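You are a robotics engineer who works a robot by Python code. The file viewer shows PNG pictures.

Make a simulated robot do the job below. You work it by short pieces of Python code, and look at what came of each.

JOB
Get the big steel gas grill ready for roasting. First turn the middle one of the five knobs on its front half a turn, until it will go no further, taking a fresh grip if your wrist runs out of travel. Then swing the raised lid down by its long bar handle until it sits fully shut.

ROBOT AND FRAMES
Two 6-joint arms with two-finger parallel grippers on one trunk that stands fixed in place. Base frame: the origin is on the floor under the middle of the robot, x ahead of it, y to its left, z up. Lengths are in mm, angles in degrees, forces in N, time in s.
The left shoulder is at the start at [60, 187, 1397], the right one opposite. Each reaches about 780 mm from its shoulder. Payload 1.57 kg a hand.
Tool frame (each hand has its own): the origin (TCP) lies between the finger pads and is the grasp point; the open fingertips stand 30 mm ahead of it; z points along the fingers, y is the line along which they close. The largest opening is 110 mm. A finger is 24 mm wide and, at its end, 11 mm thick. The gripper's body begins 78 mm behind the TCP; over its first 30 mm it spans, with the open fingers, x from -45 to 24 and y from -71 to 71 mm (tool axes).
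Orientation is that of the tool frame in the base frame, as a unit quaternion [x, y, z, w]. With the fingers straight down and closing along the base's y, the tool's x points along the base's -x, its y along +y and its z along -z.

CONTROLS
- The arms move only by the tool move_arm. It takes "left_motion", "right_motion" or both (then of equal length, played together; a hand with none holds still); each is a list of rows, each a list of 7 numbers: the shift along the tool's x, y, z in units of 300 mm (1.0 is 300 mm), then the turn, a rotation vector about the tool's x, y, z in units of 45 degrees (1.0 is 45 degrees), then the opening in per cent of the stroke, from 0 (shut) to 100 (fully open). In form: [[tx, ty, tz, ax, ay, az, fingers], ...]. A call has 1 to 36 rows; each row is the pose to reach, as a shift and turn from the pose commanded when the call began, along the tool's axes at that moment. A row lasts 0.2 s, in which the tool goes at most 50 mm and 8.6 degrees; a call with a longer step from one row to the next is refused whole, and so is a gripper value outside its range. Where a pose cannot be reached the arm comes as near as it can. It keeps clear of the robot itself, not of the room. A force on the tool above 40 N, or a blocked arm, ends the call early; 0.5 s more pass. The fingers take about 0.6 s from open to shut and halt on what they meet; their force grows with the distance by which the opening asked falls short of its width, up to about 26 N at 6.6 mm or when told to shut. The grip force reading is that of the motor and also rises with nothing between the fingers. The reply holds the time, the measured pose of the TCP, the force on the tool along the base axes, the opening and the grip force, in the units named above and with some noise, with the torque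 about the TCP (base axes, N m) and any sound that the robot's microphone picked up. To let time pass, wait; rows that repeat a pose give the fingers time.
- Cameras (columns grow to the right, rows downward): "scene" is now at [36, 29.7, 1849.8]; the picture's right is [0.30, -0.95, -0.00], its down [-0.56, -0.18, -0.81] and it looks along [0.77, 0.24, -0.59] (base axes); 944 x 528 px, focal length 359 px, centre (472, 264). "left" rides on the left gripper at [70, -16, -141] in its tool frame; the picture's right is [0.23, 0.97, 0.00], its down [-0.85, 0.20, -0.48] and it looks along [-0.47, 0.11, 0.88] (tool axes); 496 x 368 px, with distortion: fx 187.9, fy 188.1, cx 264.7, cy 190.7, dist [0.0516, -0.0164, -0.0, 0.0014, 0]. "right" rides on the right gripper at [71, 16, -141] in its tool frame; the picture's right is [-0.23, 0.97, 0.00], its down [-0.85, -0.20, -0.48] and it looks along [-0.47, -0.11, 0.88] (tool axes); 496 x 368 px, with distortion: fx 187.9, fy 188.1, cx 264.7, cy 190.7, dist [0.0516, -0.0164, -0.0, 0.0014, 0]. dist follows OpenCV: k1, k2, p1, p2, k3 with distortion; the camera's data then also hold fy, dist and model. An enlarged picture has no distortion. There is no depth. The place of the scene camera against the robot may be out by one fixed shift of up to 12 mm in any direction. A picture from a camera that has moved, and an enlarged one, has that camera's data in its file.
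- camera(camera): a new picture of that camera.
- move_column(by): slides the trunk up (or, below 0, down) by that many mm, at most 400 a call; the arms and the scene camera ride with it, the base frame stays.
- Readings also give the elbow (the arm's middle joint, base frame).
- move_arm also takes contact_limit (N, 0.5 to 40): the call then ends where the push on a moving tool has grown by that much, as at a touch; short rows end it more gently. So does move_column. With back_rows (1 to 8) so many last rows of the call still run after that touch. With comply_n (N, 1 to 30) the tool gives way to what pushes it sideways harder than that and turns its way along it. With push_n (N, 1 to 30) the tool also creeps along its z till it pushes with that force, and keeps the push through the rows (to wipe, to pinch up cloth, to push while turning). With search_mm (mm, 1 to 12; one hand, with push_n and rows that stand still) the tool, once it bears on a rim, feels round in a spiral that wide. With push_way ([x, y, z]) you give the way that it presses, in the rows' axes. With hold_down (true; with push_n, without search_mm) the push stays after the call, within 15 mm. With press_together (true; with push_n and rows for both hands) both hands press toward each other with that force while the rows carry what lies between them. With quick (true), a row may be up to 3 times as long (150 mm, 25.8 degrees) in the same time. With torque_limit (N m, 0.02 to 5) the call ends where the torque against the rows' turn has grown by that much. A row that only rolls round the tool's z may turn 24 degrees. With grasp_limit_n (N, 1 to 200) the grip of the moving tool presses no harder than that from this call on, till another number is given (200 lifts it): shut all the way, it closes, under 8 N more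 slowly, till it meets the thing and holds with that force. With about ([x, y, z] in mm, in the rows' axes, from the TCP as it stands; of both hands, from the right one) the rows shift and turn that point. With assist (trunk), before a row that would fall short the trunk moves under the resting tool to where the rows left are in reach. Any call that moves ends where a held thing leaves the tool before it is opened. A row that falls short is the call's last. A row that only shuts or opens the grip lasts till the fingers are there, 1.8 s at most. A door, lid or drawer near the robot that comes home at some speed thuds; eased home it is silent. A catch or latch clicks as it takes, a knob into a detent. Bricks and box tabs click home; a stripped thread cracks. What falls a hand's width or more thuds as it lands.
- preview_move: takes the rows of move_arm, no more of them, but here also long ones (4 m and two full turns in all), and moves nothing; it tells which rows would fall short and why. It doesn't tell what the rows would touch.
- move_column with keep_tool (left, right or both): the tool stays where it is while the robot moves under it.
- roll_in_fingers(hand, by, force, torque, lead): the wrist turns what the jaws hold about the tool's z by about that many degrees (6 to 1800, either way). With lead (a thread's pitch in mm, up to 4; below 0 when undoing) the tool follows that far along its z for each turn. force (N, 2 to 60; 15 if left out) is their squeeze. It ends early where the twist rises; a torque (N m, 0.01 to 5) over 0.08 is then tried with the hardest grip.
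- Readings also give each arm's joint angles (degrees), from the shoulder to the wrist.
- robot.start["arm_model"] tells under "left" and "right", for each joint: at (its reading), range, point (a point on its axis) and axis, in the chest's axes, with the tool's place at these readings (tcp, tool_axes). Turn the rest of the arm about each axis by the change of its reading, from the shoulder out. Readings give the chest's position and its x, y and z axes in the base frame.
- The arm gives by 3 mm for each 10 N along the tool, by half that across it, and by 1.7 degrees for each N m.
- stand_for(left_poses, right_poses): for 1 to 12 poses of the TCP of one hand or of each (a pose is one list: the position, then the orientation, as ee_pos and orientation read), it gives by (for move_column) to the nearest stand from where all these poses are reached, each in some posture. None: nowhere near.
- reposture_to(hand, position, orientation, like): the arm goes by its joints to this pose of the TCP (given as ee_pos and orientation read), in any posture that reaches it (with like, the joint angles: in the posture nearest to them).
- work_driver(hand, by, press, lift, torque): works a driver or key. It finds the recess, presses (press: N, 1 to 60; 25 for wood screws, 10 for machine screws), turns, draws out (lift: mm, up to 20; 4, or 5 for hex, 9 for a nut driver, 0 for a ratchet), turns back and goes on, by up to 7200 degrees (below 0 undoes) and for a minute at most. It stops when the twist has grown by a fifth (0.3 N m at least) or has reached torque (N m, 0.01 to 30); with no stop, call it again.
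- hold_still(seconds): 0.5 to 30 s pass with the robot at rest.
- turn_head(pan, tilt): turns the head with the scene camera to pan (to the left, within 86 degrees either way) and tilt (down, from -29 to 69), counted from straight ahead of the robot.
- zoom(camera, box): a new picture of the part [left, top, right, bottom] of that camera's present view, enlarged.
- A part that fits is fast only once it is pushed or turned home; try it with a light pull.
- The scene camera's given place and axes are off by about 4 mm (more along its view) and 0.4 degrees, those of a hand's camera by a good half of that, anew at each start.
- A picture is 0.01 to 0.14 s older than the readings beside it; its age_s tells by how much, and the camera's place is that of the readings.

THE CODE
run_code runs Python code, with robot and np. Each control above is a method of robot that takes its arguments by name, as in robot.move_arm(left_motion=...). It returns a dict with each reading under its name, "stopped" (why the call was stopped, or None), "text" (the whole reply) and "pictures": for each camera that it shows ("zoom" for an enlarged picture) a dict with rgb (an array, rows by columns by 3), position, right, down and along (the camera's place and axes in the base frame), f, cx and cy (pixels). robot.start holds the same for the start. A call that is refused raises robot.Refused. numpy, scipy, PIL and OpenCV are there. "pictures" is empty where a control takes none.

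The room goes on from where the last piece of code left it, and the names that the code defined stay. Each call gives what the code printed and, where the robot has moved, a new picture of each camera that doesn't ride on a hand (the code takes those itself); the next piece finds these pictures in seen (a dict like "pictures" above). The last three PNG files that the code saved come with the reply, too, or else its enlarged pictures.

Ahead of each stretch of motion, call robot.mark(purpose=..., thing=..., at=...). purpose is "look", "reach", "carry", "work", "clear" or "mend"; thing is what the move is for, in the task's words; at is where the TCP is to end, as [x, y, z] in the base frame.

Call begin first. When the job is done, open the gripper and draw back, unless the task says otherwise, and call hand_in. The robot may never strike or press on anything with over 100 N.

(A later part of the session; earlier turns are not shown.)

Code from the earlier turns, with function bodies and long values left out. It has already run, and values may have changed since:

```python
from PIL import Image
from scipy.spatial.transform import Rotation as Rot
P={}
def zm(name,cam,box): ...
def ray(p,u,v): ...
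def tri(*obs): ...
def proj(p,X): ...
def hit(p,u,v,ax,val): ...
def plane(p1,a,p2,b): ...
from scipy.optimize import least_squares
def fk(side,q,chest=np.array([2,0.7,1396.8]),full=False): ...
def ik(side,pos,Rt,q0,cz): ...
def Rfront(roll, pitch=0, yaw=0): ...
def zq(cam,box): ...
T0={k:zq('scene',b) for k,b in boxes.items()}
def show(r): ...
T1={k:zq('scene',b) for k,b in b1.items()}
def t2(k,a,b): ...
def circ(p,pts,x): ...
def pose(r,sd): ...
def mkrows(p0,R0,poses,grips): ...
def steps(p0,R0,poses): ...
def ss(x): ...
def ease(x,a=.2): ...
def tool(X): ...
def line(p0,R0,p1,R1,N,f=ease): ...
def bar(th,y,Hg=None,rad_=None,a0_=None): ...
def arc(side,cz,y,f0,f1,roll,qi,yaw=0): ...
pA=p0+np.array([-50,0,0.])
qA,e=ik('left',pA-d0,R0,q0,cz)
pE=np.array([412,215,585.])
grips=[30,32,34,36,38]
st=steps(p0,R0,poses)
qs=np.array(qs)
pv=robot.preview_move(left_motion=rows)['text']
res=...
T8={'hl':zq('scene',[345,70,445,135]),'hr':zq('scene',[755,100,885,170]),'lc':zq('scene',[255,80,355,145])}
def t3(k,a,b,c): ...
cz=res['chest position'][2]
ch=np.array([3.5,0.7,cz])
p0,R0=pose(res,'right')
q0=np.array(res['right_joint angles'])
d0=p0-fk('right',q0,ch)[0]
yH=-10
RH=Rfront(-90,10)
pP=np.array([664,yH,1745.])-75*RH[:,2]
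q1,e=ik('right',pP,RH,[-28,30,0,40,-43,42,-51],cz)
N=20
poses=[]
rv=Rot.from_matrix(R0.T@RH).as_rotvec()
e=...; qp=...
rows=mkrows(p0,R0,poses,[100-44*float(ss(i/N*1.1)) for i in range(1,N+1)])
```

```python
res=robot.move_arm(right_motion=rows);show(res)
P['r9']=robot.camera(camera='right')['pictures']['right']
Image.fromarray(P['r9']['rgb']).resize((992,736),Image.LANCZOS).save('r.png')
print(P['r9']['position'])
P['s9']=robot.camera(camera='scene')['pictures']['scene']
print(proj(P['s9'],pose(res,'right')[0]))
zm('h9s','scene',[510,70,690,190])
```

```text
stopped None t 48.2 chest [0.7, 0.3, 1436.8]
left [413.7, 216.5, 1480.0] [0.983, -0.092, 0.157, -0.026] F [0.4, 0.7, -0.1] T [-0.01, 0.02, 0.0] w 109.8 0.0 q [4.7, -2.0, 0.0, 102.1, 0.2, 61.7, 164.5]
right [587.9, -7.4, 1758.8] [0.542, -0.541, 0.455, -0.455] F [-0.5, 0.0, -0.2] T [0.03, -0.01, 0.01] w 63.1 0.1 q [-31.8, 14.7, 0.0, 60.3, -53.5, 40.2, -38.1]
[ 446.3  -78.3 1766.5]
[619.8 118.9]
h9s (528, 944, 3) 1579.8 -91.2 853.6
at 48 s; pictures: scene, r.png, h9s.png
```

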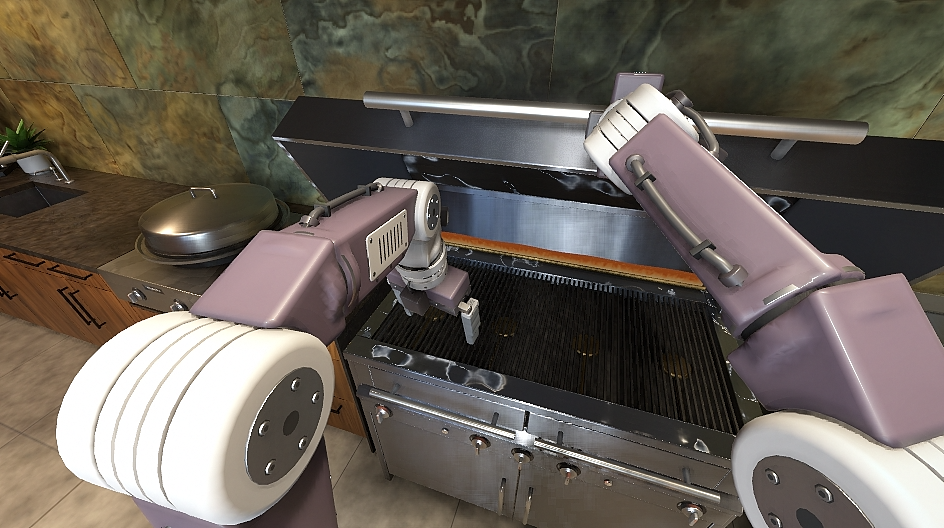

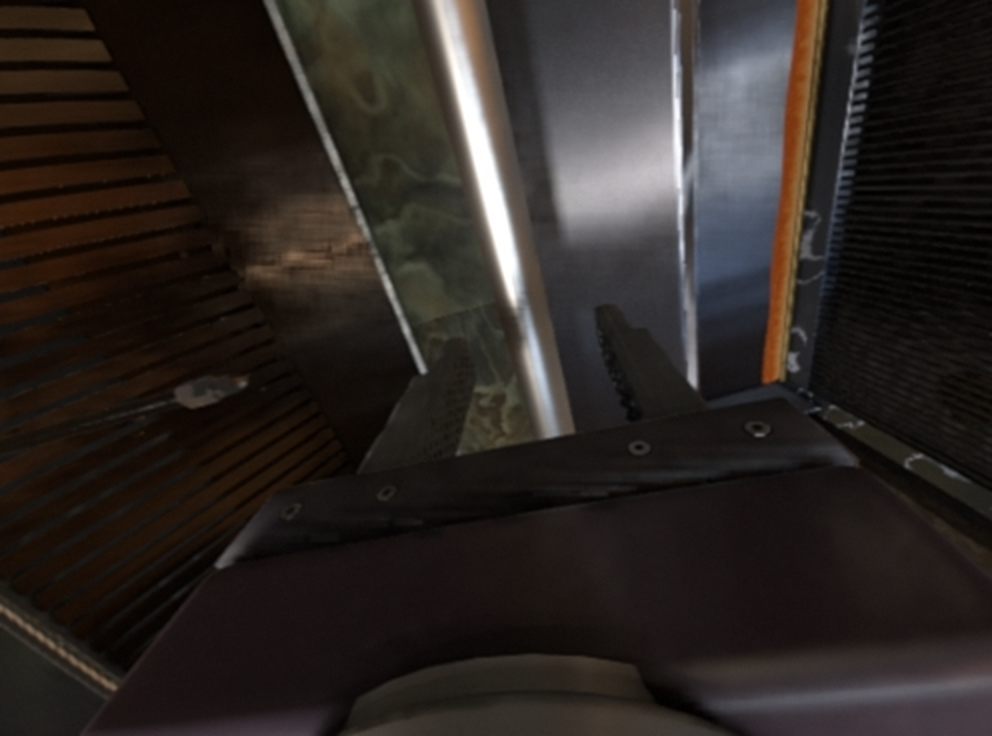

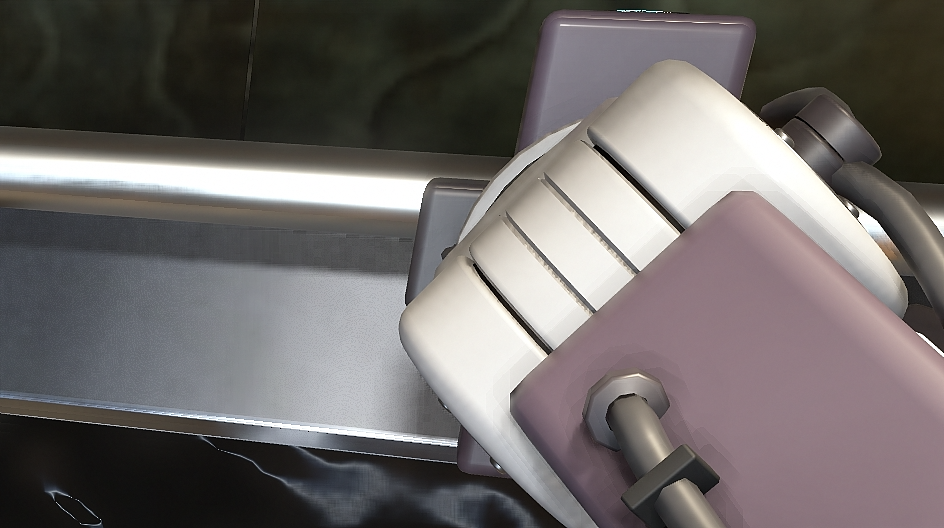

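```python
zm('h9r','right',[190,60,360,225])
Image.fromarray(P['h9r']['rgb']).resize((992,738),Image.LANCZOS).save('h9r.png')
R9=P['r9']
for uv in[(414,0),(484,0),(496,300),(543,300),(535,438),(574,430),(672,100),(683,380)]:
    o,d=ray(R9,uv[0]/2,uv[1]/2);print(uv,'elev',round(np.degrees(np.arctan2(d[2],d[0])),2),hit(R9,uv[0]/2,uv[1]/2,0,664))
# bar diameter from the scene camera
a=hit(T8['hl'],500,186,0,668);b=hit(T8['hl'],500,325,0,668);print(a,b,(a[2]-b[2])*np.cos(np.arctan2(149,632)))
a=hit(T8['hr'],400,141,0,662);b=hit(T8['hr'],400,307,0,662);print(a,b,(a[2]-b[2])*np.cos(np.arctan2(143,626)))
```

```text
h9r (369, 496, 3) 427.5 225.6 290.8
(414, 0) elev -1.4 [ 664.  -148.1 1761.2]
(484, 0) elev -8.8 [ 664.  -143.2 1732.8]
(496, 300) elev -1.29 [ 664.   -20.6 1761.6]
(543, 300) elev -8.32 [ 664.   -13.1 1734.7]
(535, 438) elev -1.42 [ 664.    81.9 1761.1]
(574, 430) elev -8.85 [ 664.    84.9 1732.6]
(672, 100) elev -27.9 [ 664.   -92.1 1651.2]
(683, 380) elev -28.19 [ 664.    69.9 1649.8]
[ 668.   368.9 1755.6] [ 668.   372.9 1726.2] 28.611627694301042
[ 662.  -254.5 1760.6] [ 662.  -268.4 1731.1] 28.76817265437998
at 48 s; pictures: h9r.png
```

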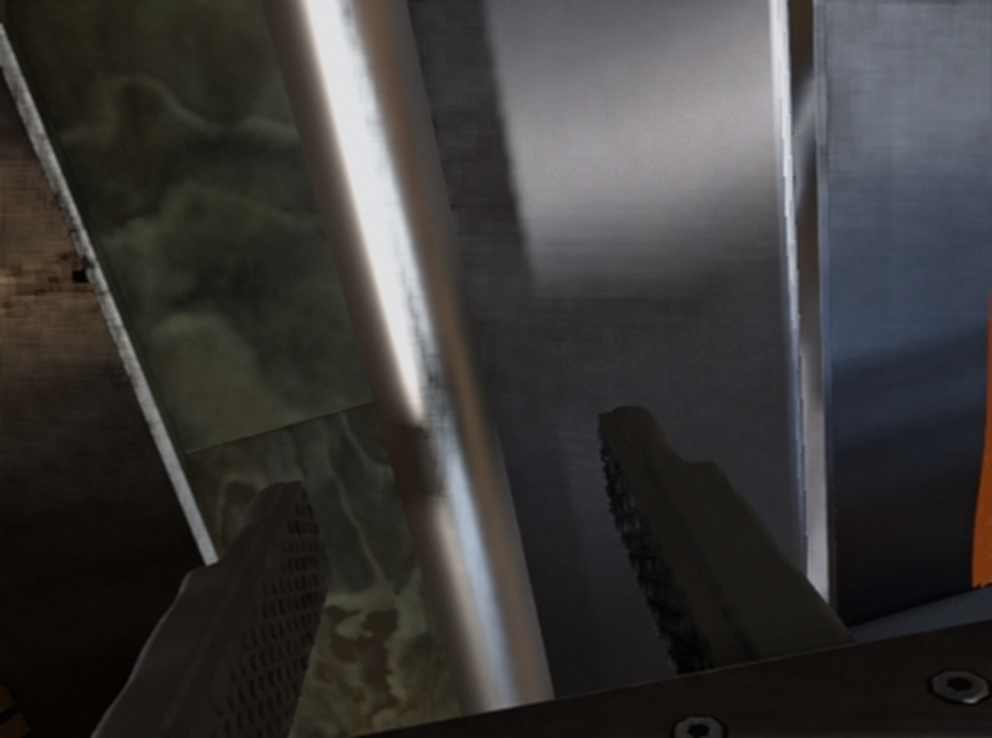

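```python
H9=P['h9r'];pr,Rr=pose(res,'right')
el=[]
for uv in[(267,0),(372,400),(456,712),(408,0),(487,400),(553,697)]:
    o,d=ray(H9,uv[0]/2,uv[1]/2);el.append(np.degrees(np.arctan2(d[2],d[0])))
print(np.round(el,2).tolist())
top,bot=np.mean(el[:3]),np.mean(el[3:]);D=14.35/np.sin(np.radians(top-bot)/2);m=np.radians((top+bot)/2)
print('bar by width',o[0]+D*np.cos(m),o[2]+D*np.sin(m))
for uv in[(302,483),(599,414)]:
    o,d=ray(H9,uv[0]/2,uv[1]/2);o=Rr.T@(o-pr);d=Rr.T@d;print('tip',o+d*(30-o[2])/d[2])
Hd=np.array([663,1747.]);Hg=np.array([1219,1338.])
rad=np.linalg.norm(Hd-Hg);a0=np.degrees(np.arctan2(Hd[1]-Hg[1],Hg[0]-Hd[0]))
yH=-8
def tp(th,f0=10,f1=4,back=3):
    Rt=Rfront(-90,f0+(f1-f0)*min(th,62)/62);return bar(th,yH)-back*Rt[:,2],Rt
poses=[tp(th) for th in np.linspace(0,65,27)]
qp=np.array(res['right_joint angles'])
for th,(pt,Rt) in list(zip(np.linspace(0,65,27),poses))[::2]:
    qp,e=ik('right',pt,Rt,qp,cz);print(th,pt,qp,round(e,1))
print(robot.preview_move(right_motion=mkrows(pr,Rr,poses,[50]*27))['text'])
```

```text
[-1.4, -1.02, -0.75, -8.98, -8.61, -8.8]
bar by width 658.0503953747996 1748.247397438238
tip [ 10.6 -29.4  30. ]
tip [11.3 34.8 30. ]
0.0 [ 660.    -8.  1747.5] [-26.4  33.3   0.   33.  -40.4  42.5 -52.9] 0.0
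5.0 [ 626.5   -8.  1697.5] [-28.8  18.2   0.   70.5 -68.6  30.6 -19.3] 0.0
10.0 [ 597.5   -8.  1644.7] [-31.1  12.3   0.   91.3 -95.1  30.8  11.3] 0.0
15.0 [ 573.1   -8.  1589.6] [ -33.4   10.8    0.   106.6 -114.5   36.7   35.2] 0.0
20.0 [ 553.7   -8.  1532.6] [ -35.4   13.2    0.   118.2 -126.7   45.7   52.6] 0.0
25.0 [ 539.3   -8.  1474.1] [ -37.    19.7    0.   126.1 -134.1   56.3   66. ] 0.0
30.0 [ 530.    -8.  1414.6] [ -38.2   29.8    0.   130.  -138.3   67.3   76.6] 0.0
35.0 [ 526.    -8.  1354.5] [ -38.7   42.2    0.   129.6 -140.4   77.    84.8] 0.0
40.0 [ 527.2   -8.  1294.2] [ -38.6   55.5    0.   124.8 -141.4   84.1   90.2] 0.0
45.0 [ 533.7   -8.  1234.4] [ -37.9   68.4    0.   116.2 -142.3   87.9   92.8] 0.0
50.0 [ 545.3   -8.  1175.2] [ -36.5   80.8    0.   103.9 -143.6   88.5   92.8] 0.0
55.0 [ 562.1   -8.  1117.4] [ -34.7   93.1    0.    87.7 -145.3   85.9   90.4] 0.0
60.0 [ 583.8   -8.  1061.2] [ -32.6  106.7    0.    65.4 -146.8   79.1   85.7] 0.0
65.0 [ 610.4   -8.  1007.2] [ -30.2  132.7    0.    14.3 -143.8   57.5   71.1] 2.3
every row is in reach
at 48 s; pictures: scene
```

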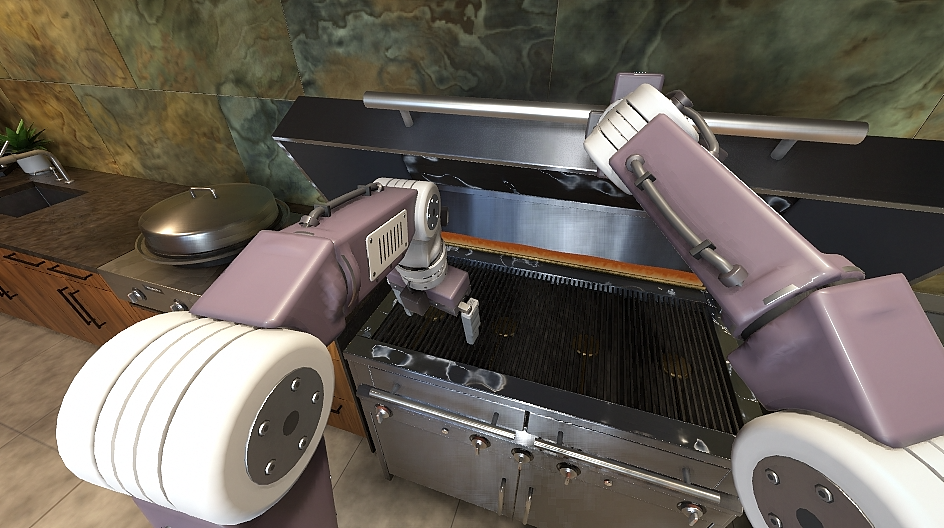

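```python
Hd=np.array([659,1750.]);Hg=np.array([1217,1341.])
rad=np.linalg.norm(Hd-Hg);a0=np.degrees(np.arctan2(Hd[1]-Hg[1],Hg[0]-Hd[0]));print(rad,a0)
def tp(th,f0=10,f1=7,back=1):
    Rt=Rfront(-90,f0+(f1-f0)*min(th,62)/62);return bar(th,yH)-back*Rt[:,2],Rt
pG,RG=tp(0)
robot.mark(purpose='reach',thing='bar handle of the lid',at=pG.round(0).tolist())
N=7
rows=mkrows(pr,Rr,line(pr,Rr,pG,RG,N),list(np.linspace(55,45,N)))
res=robot.move_arm(right_motion=rows,contact_limit=8);show(res)
if res['stopped'] is None:
    res=robot.move_arm(right_motion=[[0,0,0,0,0,0,0]],grasp_limit_n=14);show(res)
P['r10']=robot.camera(camera='right')['pictures']['right']
Image.fromarray(P['r10']['rgb']).resize((992,736),Image.LANCZOS).save('r.png')
```

```text
691.841744909918 36.240481040310165
stopped None t 52.5 chest [1.1, 0.4, 1436.8]
left [414.1, 216.6, 1479.9] [0.983, -0.092, 0.157, -0.026] F [0.9, 0.1, -0.2] T [0.01, 0.01, 0.05] w 109.8 0.0 q [4.7, -2.0, 0.0, 102.1, 0.2, 61.7, 164.5]
right [659.3, -9.3, 1750.4] [0.544, -0.543, 0.453, -0.452] F [0.2, 0.7, 0.3] T [0.0, -0.02, -0.01] w 49.9 0.1 q [-26.3, 34.1, 0.0, 29.9, -38.5, 44.4, -55.4]
stopped None t 54.3 chest [1.1, 0.2, 1436.8]
left [414.0, 216.4, 1479.9] [0.983, -0.092, 0.157, -0.026] F [-0.5, -0.2, 0.0] T [-0.01, 0.02, 0.0] w 109.8 0.0 q [4.7, -2.1, 0.0, 102.1, 0.2, 61.7, 164.5]
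right [659.6, -9.3, 1750.6] [0.543, -0.542, 0.454, -0.453] F [1.6, -1.0, -0.3] T [0.05, -0.11, -0.05] w 28.8 12.7 q [-26.4, 34.1, 0.0, 30.0, -38.8, 44.3, -55.1]
at 54 s; pictures: scene, r.png
```

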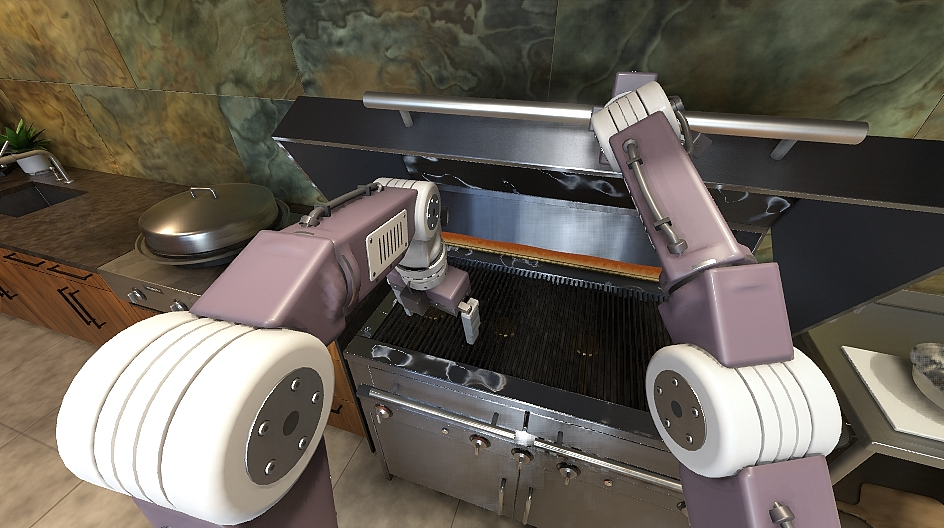

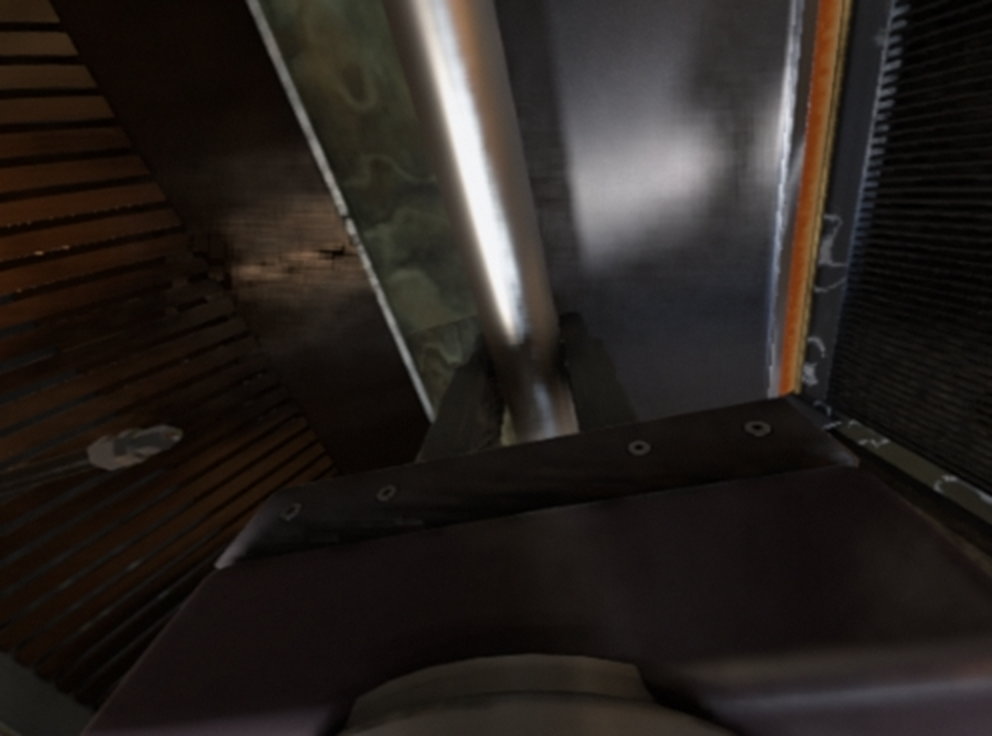

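```python
robot.mark(purpose='work',thing='lid, by its bar handle',at=tp(61.7)[0].round(0).tolist())
N=20
ths=[28*float(ease(i/N,.22)) for i in range(1,N+1)]
poses=[tp(t) for t in ths];print(steps(pG,RG,poses))
rows=mkrows(pG,RG,poses,[0]*N)
res=robot.move_arm(right_motion=rows);show(res);print(res['text'][-300:])
print('nominal',poses[-1][0])
P['r11']=robot.camera(camera='right')['pictures']['right']
Image.fromarray(P['r11']['rgb']).resize((992,736),Image.LANCZOS).save('r.png')
P['s11']=robot.camera(camera='scene')['pictures']['scene']
```

```text
(np.float64(21.673550083325868), np.float64(0.08684863523573418))
stopped None t 58.8 chest [0.5, 0.2, 1436.8]
left [413.4, 216.4, 1480.2] [0.983, -0.092, 0.157, -0.026] F [-0.4, 0.5, 0.0] T [0.01, -0.02, -0.01] w 109.8 0.1 q [4.7, -2.1, 0.0, 102.1, 0.2, 61.7, 164.5]
right [530.9, -8.5, 1440.4] [0.537, -0.536, 0.46, -0.461] F [0.4, -1.3, 1.4] T [0.01, -0.16, 0.02] w 28.8 13.5 q [-37.8, 23.3, 0.0, 129.1, -135.9, 60.2, 71.0]
 60.2, 71.0]
right_elbow: [172.5, -98.9, 1683.8]
right joints allow a turn about the tool's z of: [100.0, -240.0]
trunk travel left (down, up): [-964.0, 26.0]
chest position: [0.5, 0.2, 1436.8]
chest axes: [[1.0, 0.0, -0.0006], [0.0, 1.0, -0.0004], [0.0006, 0.0004, 1.0]]
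head pan, tilt: [17.6, 36.1]
nominal [ 531.3   -8.  1440.3]
at 59 s; pictures: scene, r.png
```

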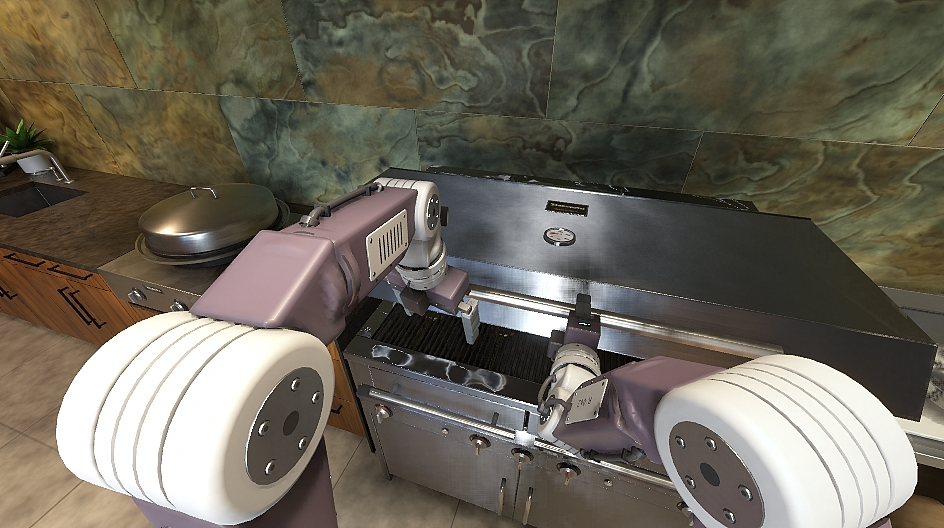

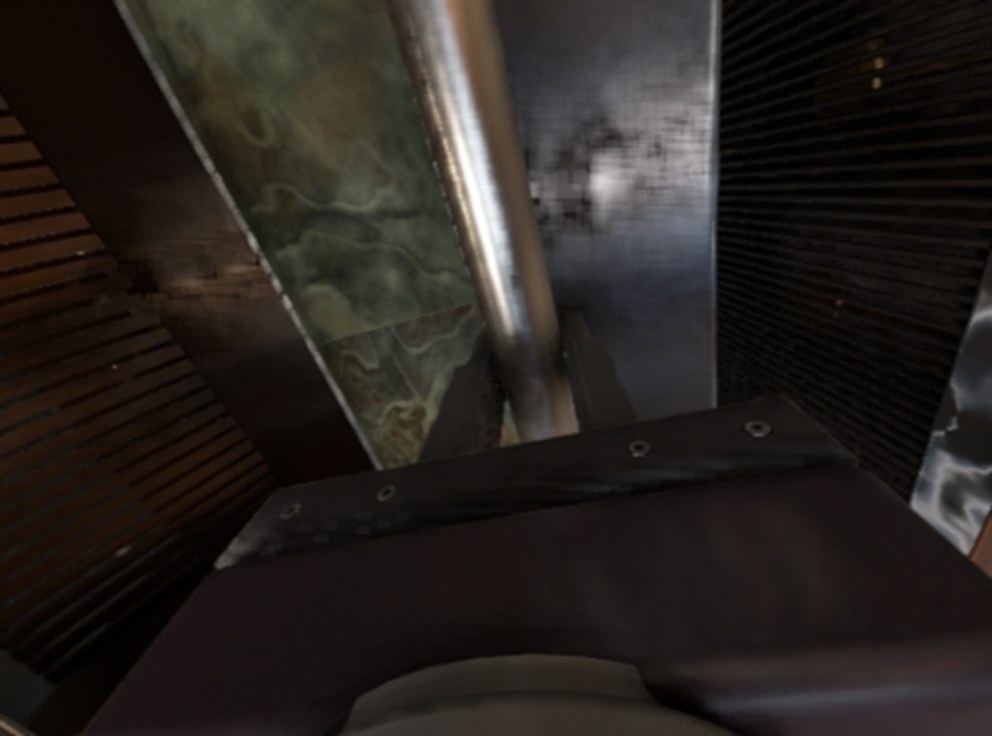

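```python
pc,Rc=tp(28);N=20
ths=[28+30*float(ease(i/N,.22)) for i in range(1,N+1)]
rows=mkrows(pc,Rc,[tp(t) for t in ths],[0]*N)
res=robot.move_arm(right_motion=rows);show(res);print(res['text'][-200:])
print('nominal',tp(58)[0])
if res['stopped'] is None and np.linalg.norm(res['right_contact_force'])<10:
    pc,Rc=tp(58)
    ths=list(np.arange(58.4,60.5,.4))+list(np.arange(60.7,64.5,.25))
    rows=mkrows(pc,Rc,[tp(t) for t in ths],[0]*len(ths))
    res=robot.move_arm(right_motion=rows,contact_limit=7);print(res['text'])
    pr,Rr=pose(res,'right');b=pr+Rr[:,2]
    print('theta',a0-np.degrees(np.arctan2(b[2]-Hg[1],Hg[0]-b[0])))
P['r12']=robot.camera(camera='right')['pictures']['right']
Image.fromarray(P['r12']['rgb']).resize((992,736),Image.LANCZOS).save('r.png')
zm('c12','scene',[330,290,560,420])
```

```text
stopped None t 63.1 chest [-0.1, 1.8, 1436.1]
left [412.6, 216.0, 1479.4] [0.983, -0.092, 0.157, -0.026] F [-0.8, 0.2, -0.4] T [0.0, 0.01, -0.04] w 109.8 0.0 q [4.7, -2.1, 0.0, 102.1, 0.2, 61.7, 164.5]
right [572.4, -9.2, 1087.8] [0.529, -0.528, 0.47, -0.47] F [1.1, 0.2, 8.3] T [0.05, -0.18, 0.02] w 28.8 13.7 q [-33.3, 97.5, 0.0, 80.0, -146.6, 81.3, 88.6]
0.0, -260.0]
trunk travel left (down, up): [-964.0, 26.0]
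chest position: [-0.1, 1.8, 1436.1]
chest axes: [[1.0, 0.0, -0.0003], [0.0, 1.0, -0.0006], [0.0003, 0.0006, 1.0]]
head pan, tilt: [17.6, 36.1]
nominal [ 573.5   -8.  1084.7]
time_s: 66.7
left_ee_pos: [412.9, 216.0, 1479.4]
left_orientation: [0.983, -0.092, 0.157, -0.026]
left_contact_force: [-1.0, -0.4, -0.8]
left_torque: [0.03, 0.0, 0.02]
left_gripper_width: 109.8
left_gripper_force: 0.0
left_joint angles: [4.7, -2.0, 0.0, 102.1, 0.2, 61.8, 164.5]
left_elbow: [85.2, 187.8, 1721.5]
right_ee_pos: [592.2, -8.0, 1041.6]
right_orientation: [0.529, -0.528, 0.47, -0.47]
right_contact_force: [4.1, -0.8, 4.7]
right_torque: [0.04, -0.16, 0.02]
right_gripper_width: 28.8
right_gripper_force: 13.1
right_joint angles: [-31.5, 109.6, 0.0, 59.1, -147.3, 73.8, 83.9]
right_elbow: [280.7, -54.0, 1306.9]
right joints allow a turn about the tool's z of: [80.0, -250.0]
trunk travel left (down, up): [-964.0, 26.0]
chest position: [0.1, 1.7, 1436.0]
chest axes: [[1.0, 0.0, -0.0003], [0.0, 1.0, -0.0006], [0.0003, 0.0006, 1.0]]
head pan, tilt: [17.6, 36.1]
stopped in row 16 (right hand): the force on the tool changed by as much as was asked; the commanded pose now lies on the row's line, as far along as the tool got
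theta 61.88816695035709
c12 (528, 944, 3) 1458.3 581.7 -105.6
at 67 s; pictures: scene, r.png, c12.png
```

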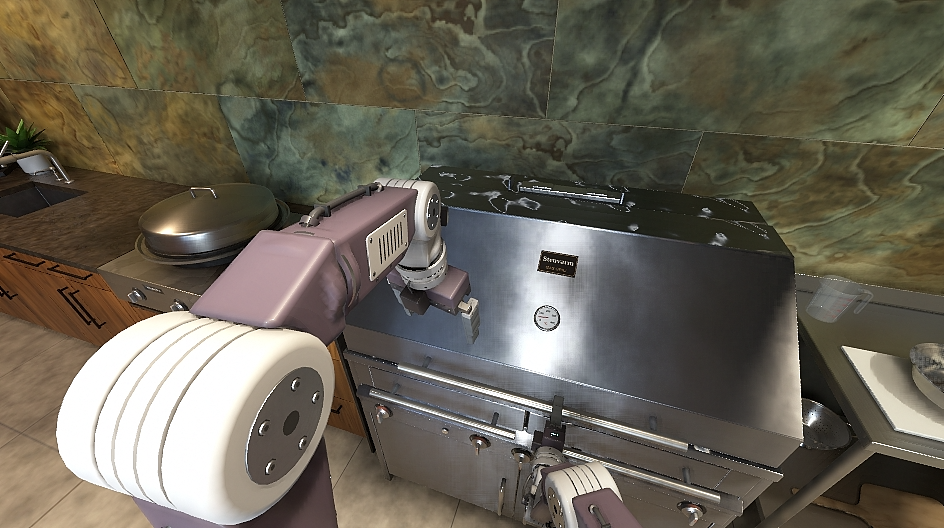

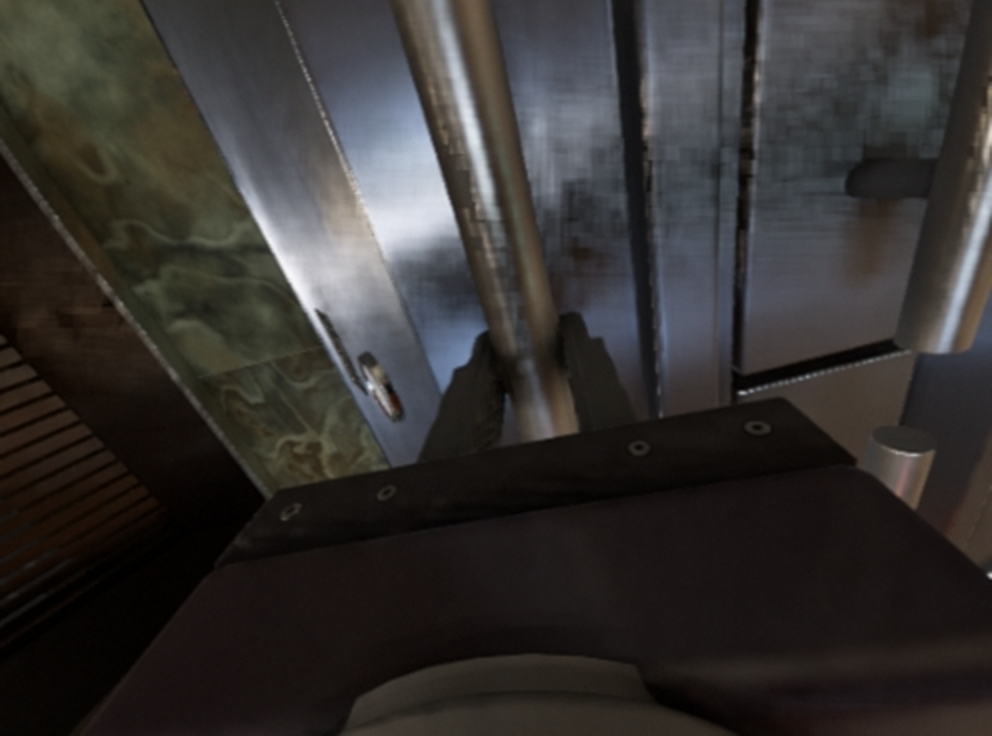

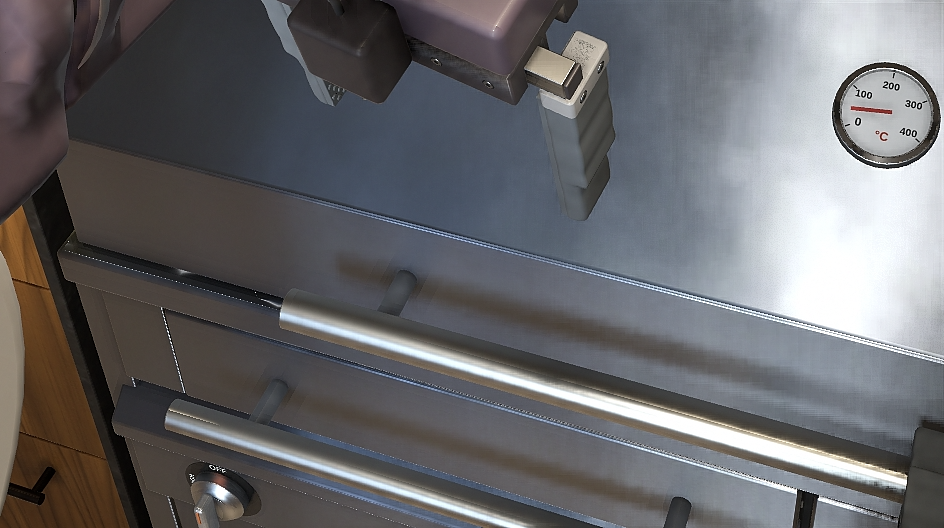

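```python
zm('g12','right',[280,20,400,130])
Image.fromarray(P['g12']['rgb']).resize((992,738),Image.LANCZOS).save('g12.png')
zm('c12r','scene',[740,420,830,490]);zm('c12l','scene',[330,315,410,375])
```

```text
g12 (369, 496, 3) 651.5 -5.7 573.6
c12r (528, 944, 3) 2708.2 -1888.9 -1176.7
c12l (528, 944, 3) 3159.6 1369.6 -448.8
at 67 s; pictures: g12.png, c12r.png, c12l.png
```

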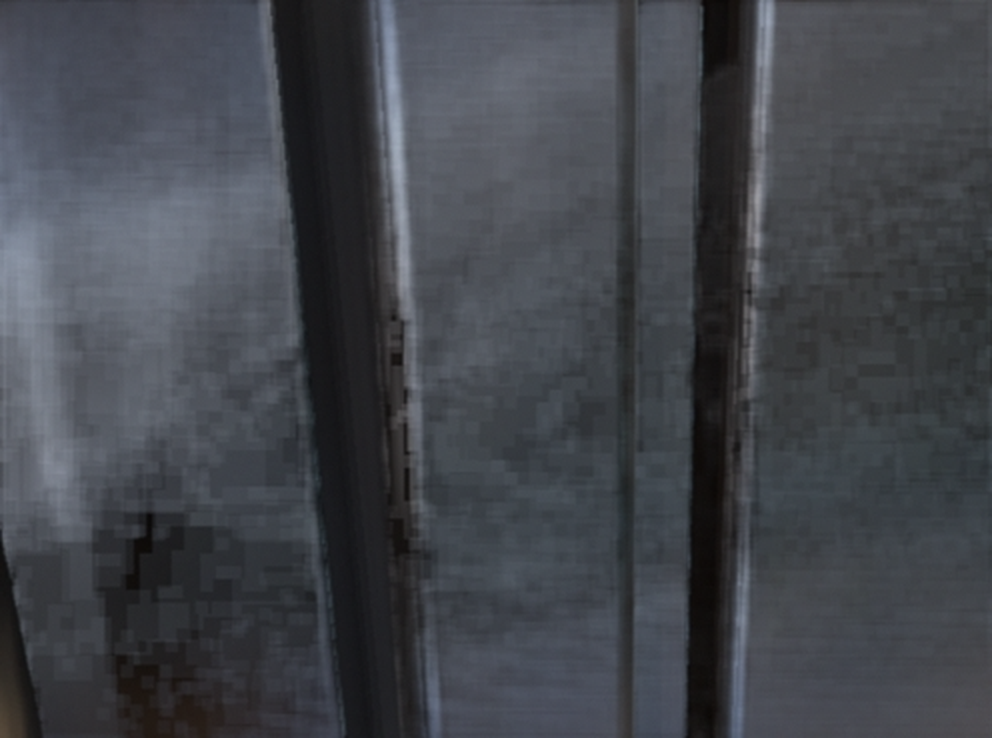

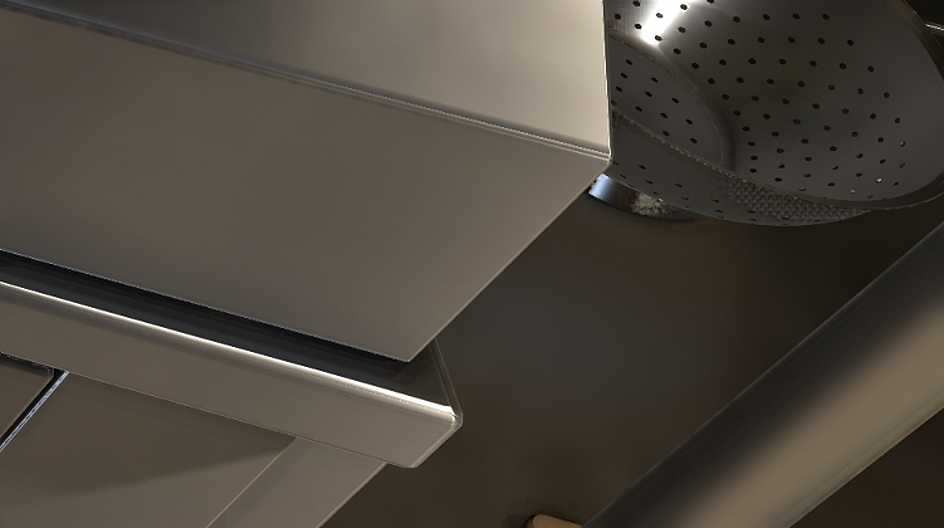

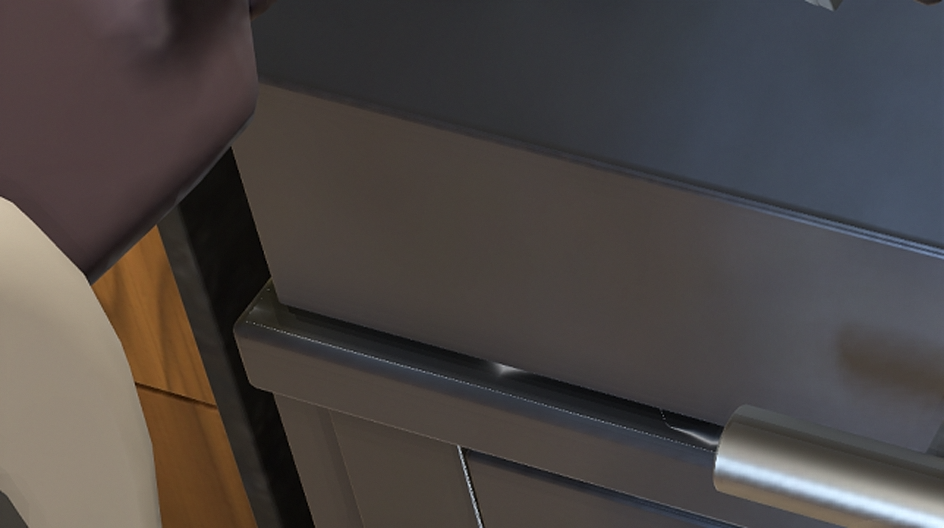

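```python
G=P['g12']
def ray2(p,u,v):
    o,d=ray(p,u,v);return o[[0,2]],d[[0,2]]/np.linalg.norm(d[[0,2]])
def x2(a,b,off=np.array([-4.5,3.5])):
    (o1,d1),(o2,d2)=a,b;o2=o2+off
    t=np.linalg.solve(np.c_[d1,-d2],o2-o1);return o1+t[0]*d1
for nm,hv,sr,sl in[('lid lower edge',(305,369),(200,303),(500,358)),('rim front edge',(400,369),(200,339),(500,388))]:
    h=ray2(G,hv[0]/2,hv[1]/2)
    print(nm,x2(h,ray2(P['c12r'],*sr)),x2(h,ray2(P['c12l'],*sl)))
# is the lid's front face upright?
a=hit(P['c12r'],409,361,1,-548);b=hit(P['c12r'],610,162,1,-548);print(a,b,np.degrees(np.arctan2(b[0]-a[0],b[2]-a[2])))
a=hit(P['c12r'],417,466,1,-556);b=hit(P['c12r'],461,420,1,-556);print('rim corner',a,b)
zm('top12','scene',[700,180,820,290])
```

```text
lid lower edge [649.6 973.3] [658.7 970.2]
rim front edge [643.7 962.5] [654.7 958.1]
[ 647.1 -548.   979.6] [ 649.3 -548.  1099.3] 1.0172630039954977
rim corner [ 628.5 -556.   953.1] [ 630.1 -556.   981.7]
top12 (528, 944, 3) 1723.4 -910.4 403.2
at 67 s; pictures: top12.png
```

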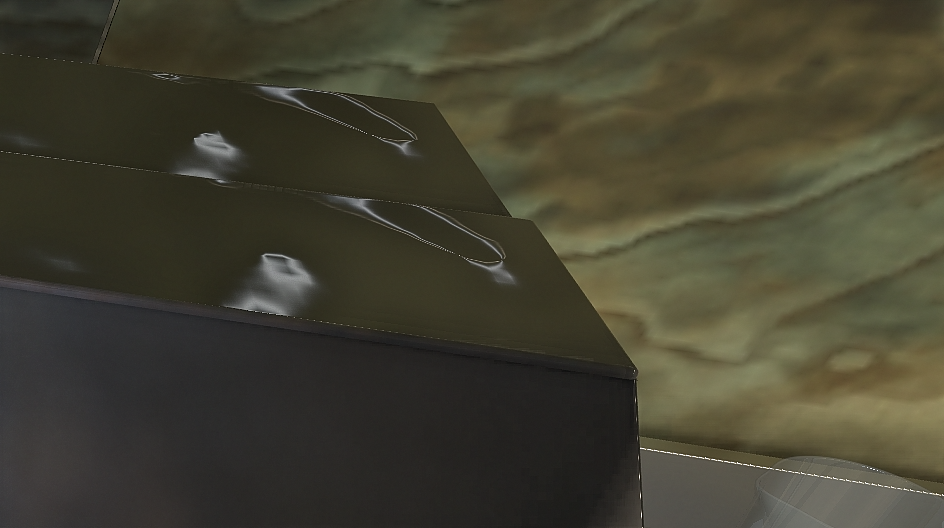

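```python
pr,Rr=pose(res,'right')
pc,Rc=tp(61.9)
ths=list(np.arange(62.05,63.6,.15))
rows=mkrows(pc,Rc,[tp(t) for t in ths],[0]*len(ths))
res=robot.move_arm(right_motion=rows,contact_limit=15);show(res);print(res['text'][-220:])
pr2,Rr=pose(res,'right');b=pr2+Rr[:,2]
print('theta',a0-np.degrees(np.arctan2(b[2]-Hg[1],Hg[0]-b[0])),pr2-pr)
zm('c13r','scene',[740,420,830,490]);zm('g13','right',[280,20,400,130])
Image.fromarray(P['g13']['rgb']).resize((992,738),Image.LANCZOS).save('g13.png')
```

```text
stopped stopped in row 6 (right hand): the force on the tool changed by as much as was asked; the commanded pose now lies on the row's line, as far along as the tool got t 68.4 chest [-1.4, 0.2, 1436.1]
left [409.9, 214.5, 1482.5] [0.983, -0.092, 0.158, -0.026] F [-0.7, -0.7, 1.1] T [0.01, 0.02, 0.01] w 109.8 0.2 q [4.7, -2.0, 0.0, 102.0, 0.2, 61.8, 164.5]
right [592.4, -8.0, 1041.5] [-0.525, 0.525, -0.474, 0.474] F [-2.3, -0.7, 5.8] T [-0.01, 0.0, -0.02] w 28.8 13.0 q [-31.5, 110.7, 0.0, 57.0, -147.2, 73.7, 83.4]
003], [-0.0009, 0.0003, 1.0]]
head pan, tilt: [17.6, 36.1]
stopped in row 6 (right hand): the force on the tool changed by as much as was asked; the commanded pose now lies on the row's line, as far along as the tool got
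theta 61.90174542829202 [ 0.2  0.  -0.1]
c13r (528, 944, 3) 2708.2 -1888.9 -1176.7
g13 (369, 496, 3) 651.5 -5.7 573.6
at 68 s; pictures: scene, c13r.png, g13.png
```

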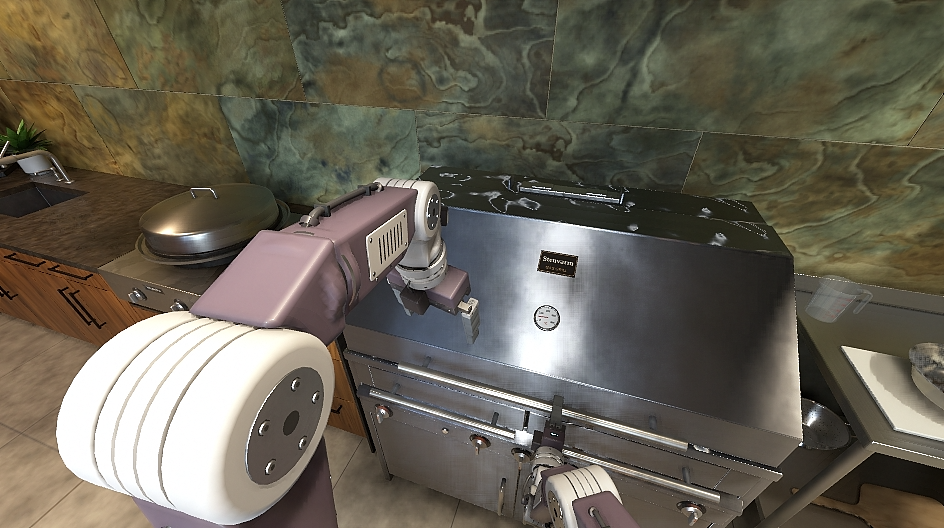

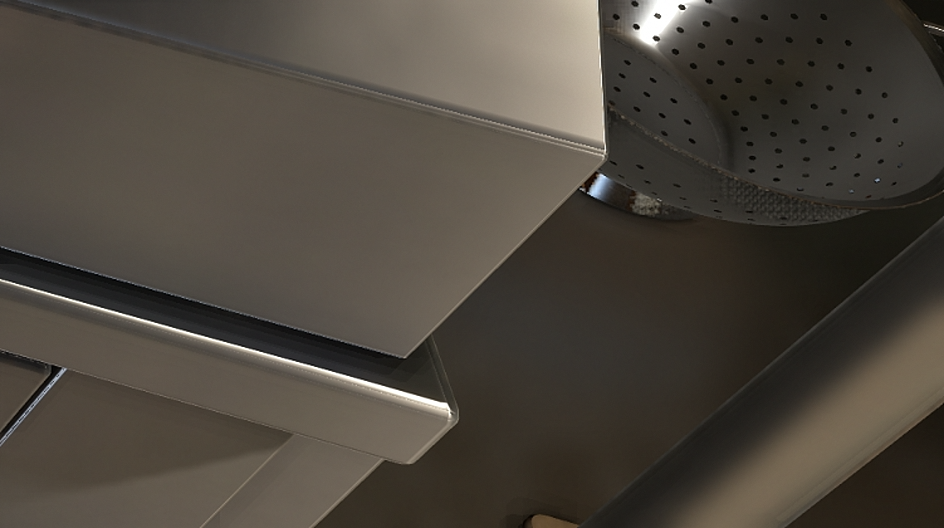

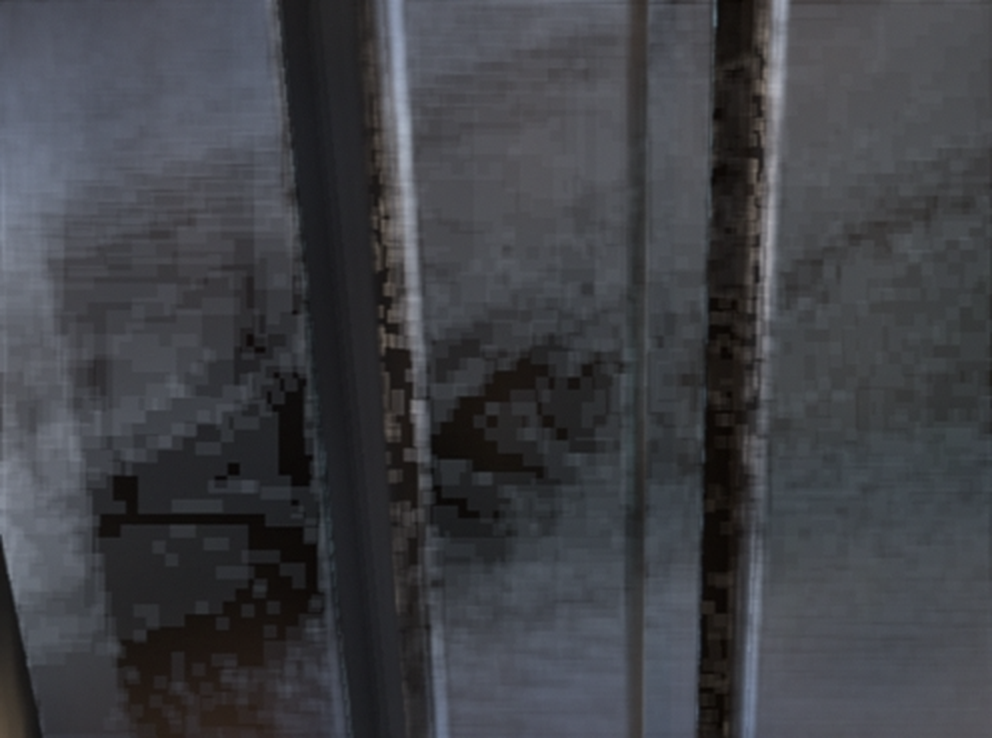

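```python
pr,Rr=pose(res,'right')
pE=pr-120*Rr[:,2]+np.array([0,-15,10.])
N=8
RE=Rfront(-90,14)
poses=[(pr,Rr)]*2
for i in range(1,N+1):
    w=float(ease(i/N));w2=float(ss((w-.4)/.6))
    poses.append((pr-120*Rr[:,2]*w+np.array([0,-15,10.])*w2,Rr@Rot.from_rotvec(Rot.from_matrix(Rr.T@RE).as_rotvec()*w2).as_matrix()))
grips=[45,55]+list(np.linspace(60,100,N))
print(ik('right',pE,RE,res['right_joint angles'],1436))
rows=mkrows(pr,Rr,poses,grips)
pv=robot.preview_move(right_motion=rows)['text'];print(pv)
if 'every row is in reach' in pv:
    robot.mark(purpose='clear',thing='bar handle of the lid',at=pE.round(0).tolist())
    res=robot.move_arm(right_motion=rows);show(res);print(res['text'][-150:])
    zm('c14r','scene',[740,420,830,490]);zm('k14','scene',[360,385,730,528])
    P['r14']=robot.camera(camera='right')['pictures']['right']
    Image.fromarray(P['r14']['rgb']).resize((992,736),Image.LANCZOS).save('r.png')
```

```text
(array([ -43.1,   96.2,    0. ,  100.7, -138.5,   88.4,  101.4]), np.float64(5.841376554729977e-13))
every row is in reach
stopped None t 72.1 chest [1.0, 0.8, 1435.5]
left [413.8, 215.3, 1480.2] [0.983, -0.092, 0.157, -0.026] F [-0.1, -0.1, -0.4] T [-0.01, 0.01, -0.01] w 109.8 0.0 q [4.7, -2.1, 0.0, 102.1, 0.2, 61.7, 164.5]
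right [477.6, -24.3, 1061.2] [0.559, -0.558, 0.435, -0.433] F [0.3, 0.2, 0.4] T [-0.02, 0.0, -0.03] w 109.7 0.0 q [-41.9, 96.1, 0.0, 99.8, -139.6, 87.7, 100.4]
0, 26.0]
chest position: [1.0, 0.8, 1435.5]
chest axes: [[1.0, 0.0, -0.0009], [0.0, 1.0, -0.0008], [0.0009, 0.0008, 1.0]]
head pan, tilt: [17.6, 36.1]
c14r (528, 944, 3) 2708.2 -1888.9 -1176.7
k14 (528, 944, 3) 916.0 285.8 -145.6
at 72 s; pictures: scene, c14r.png, k14.png, r.png
```

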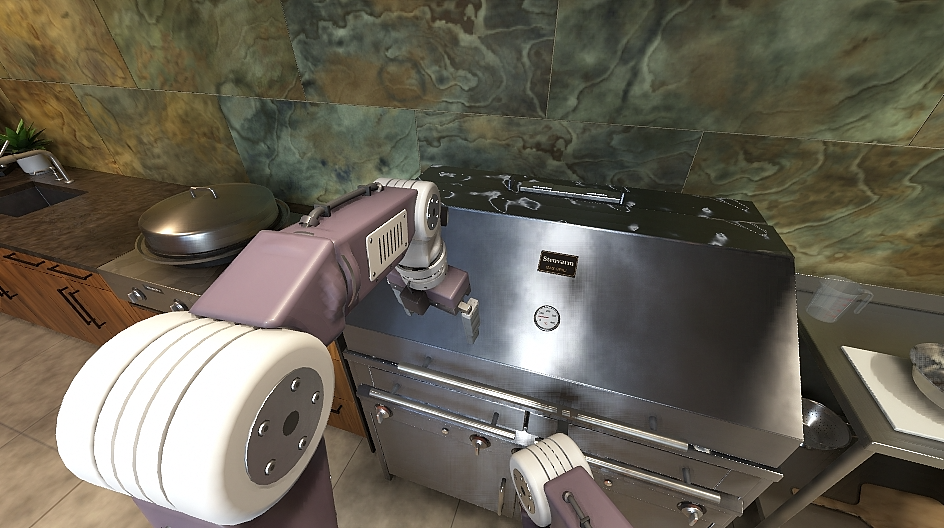

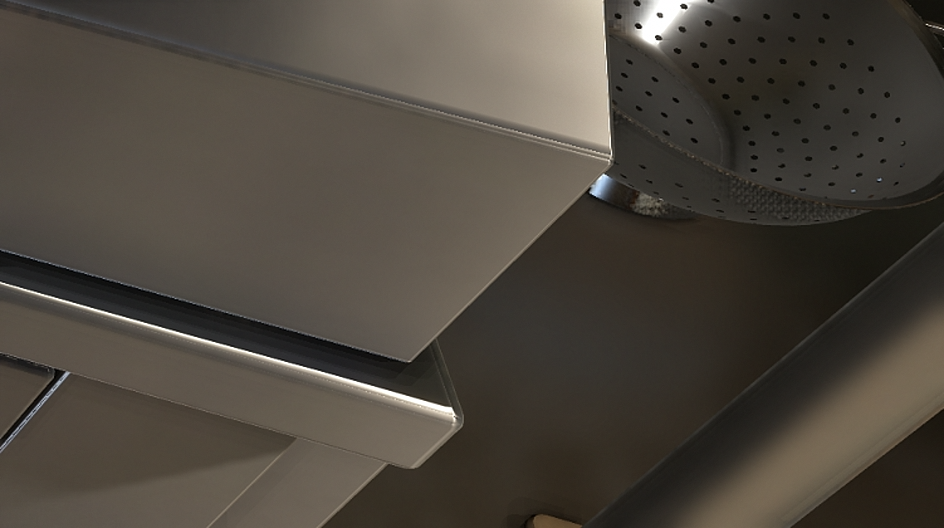

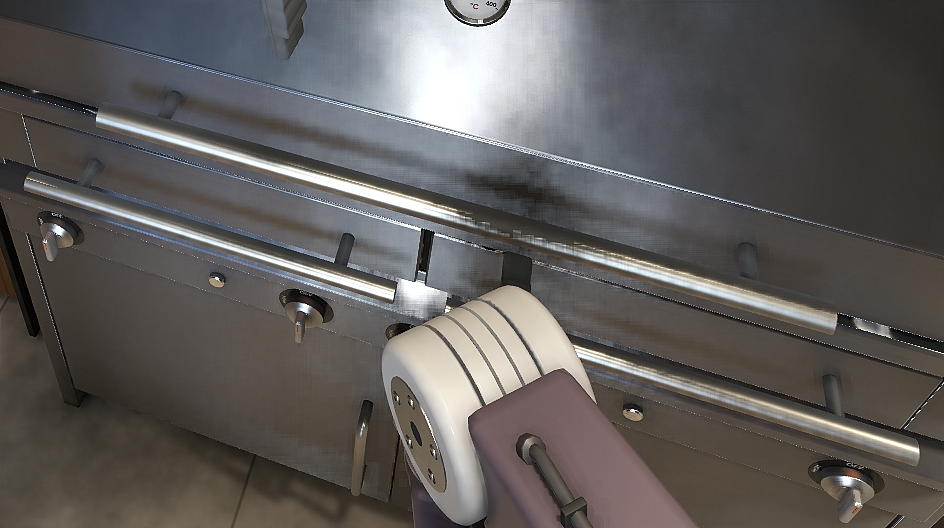

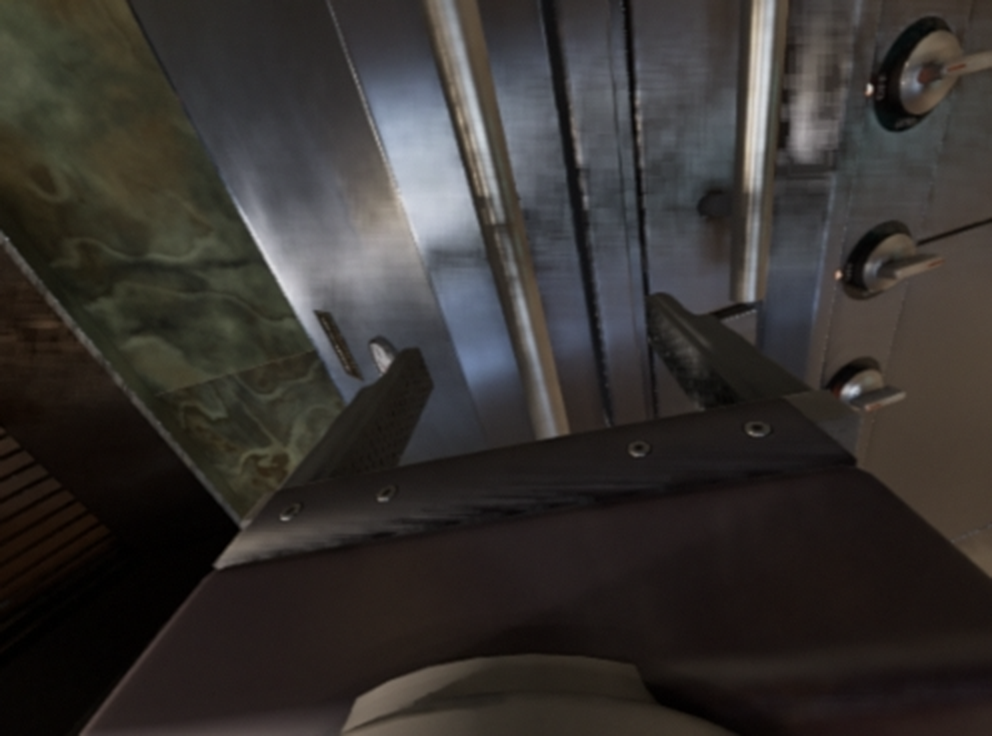

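Request:
hand_in()

```text
Handed in.
```

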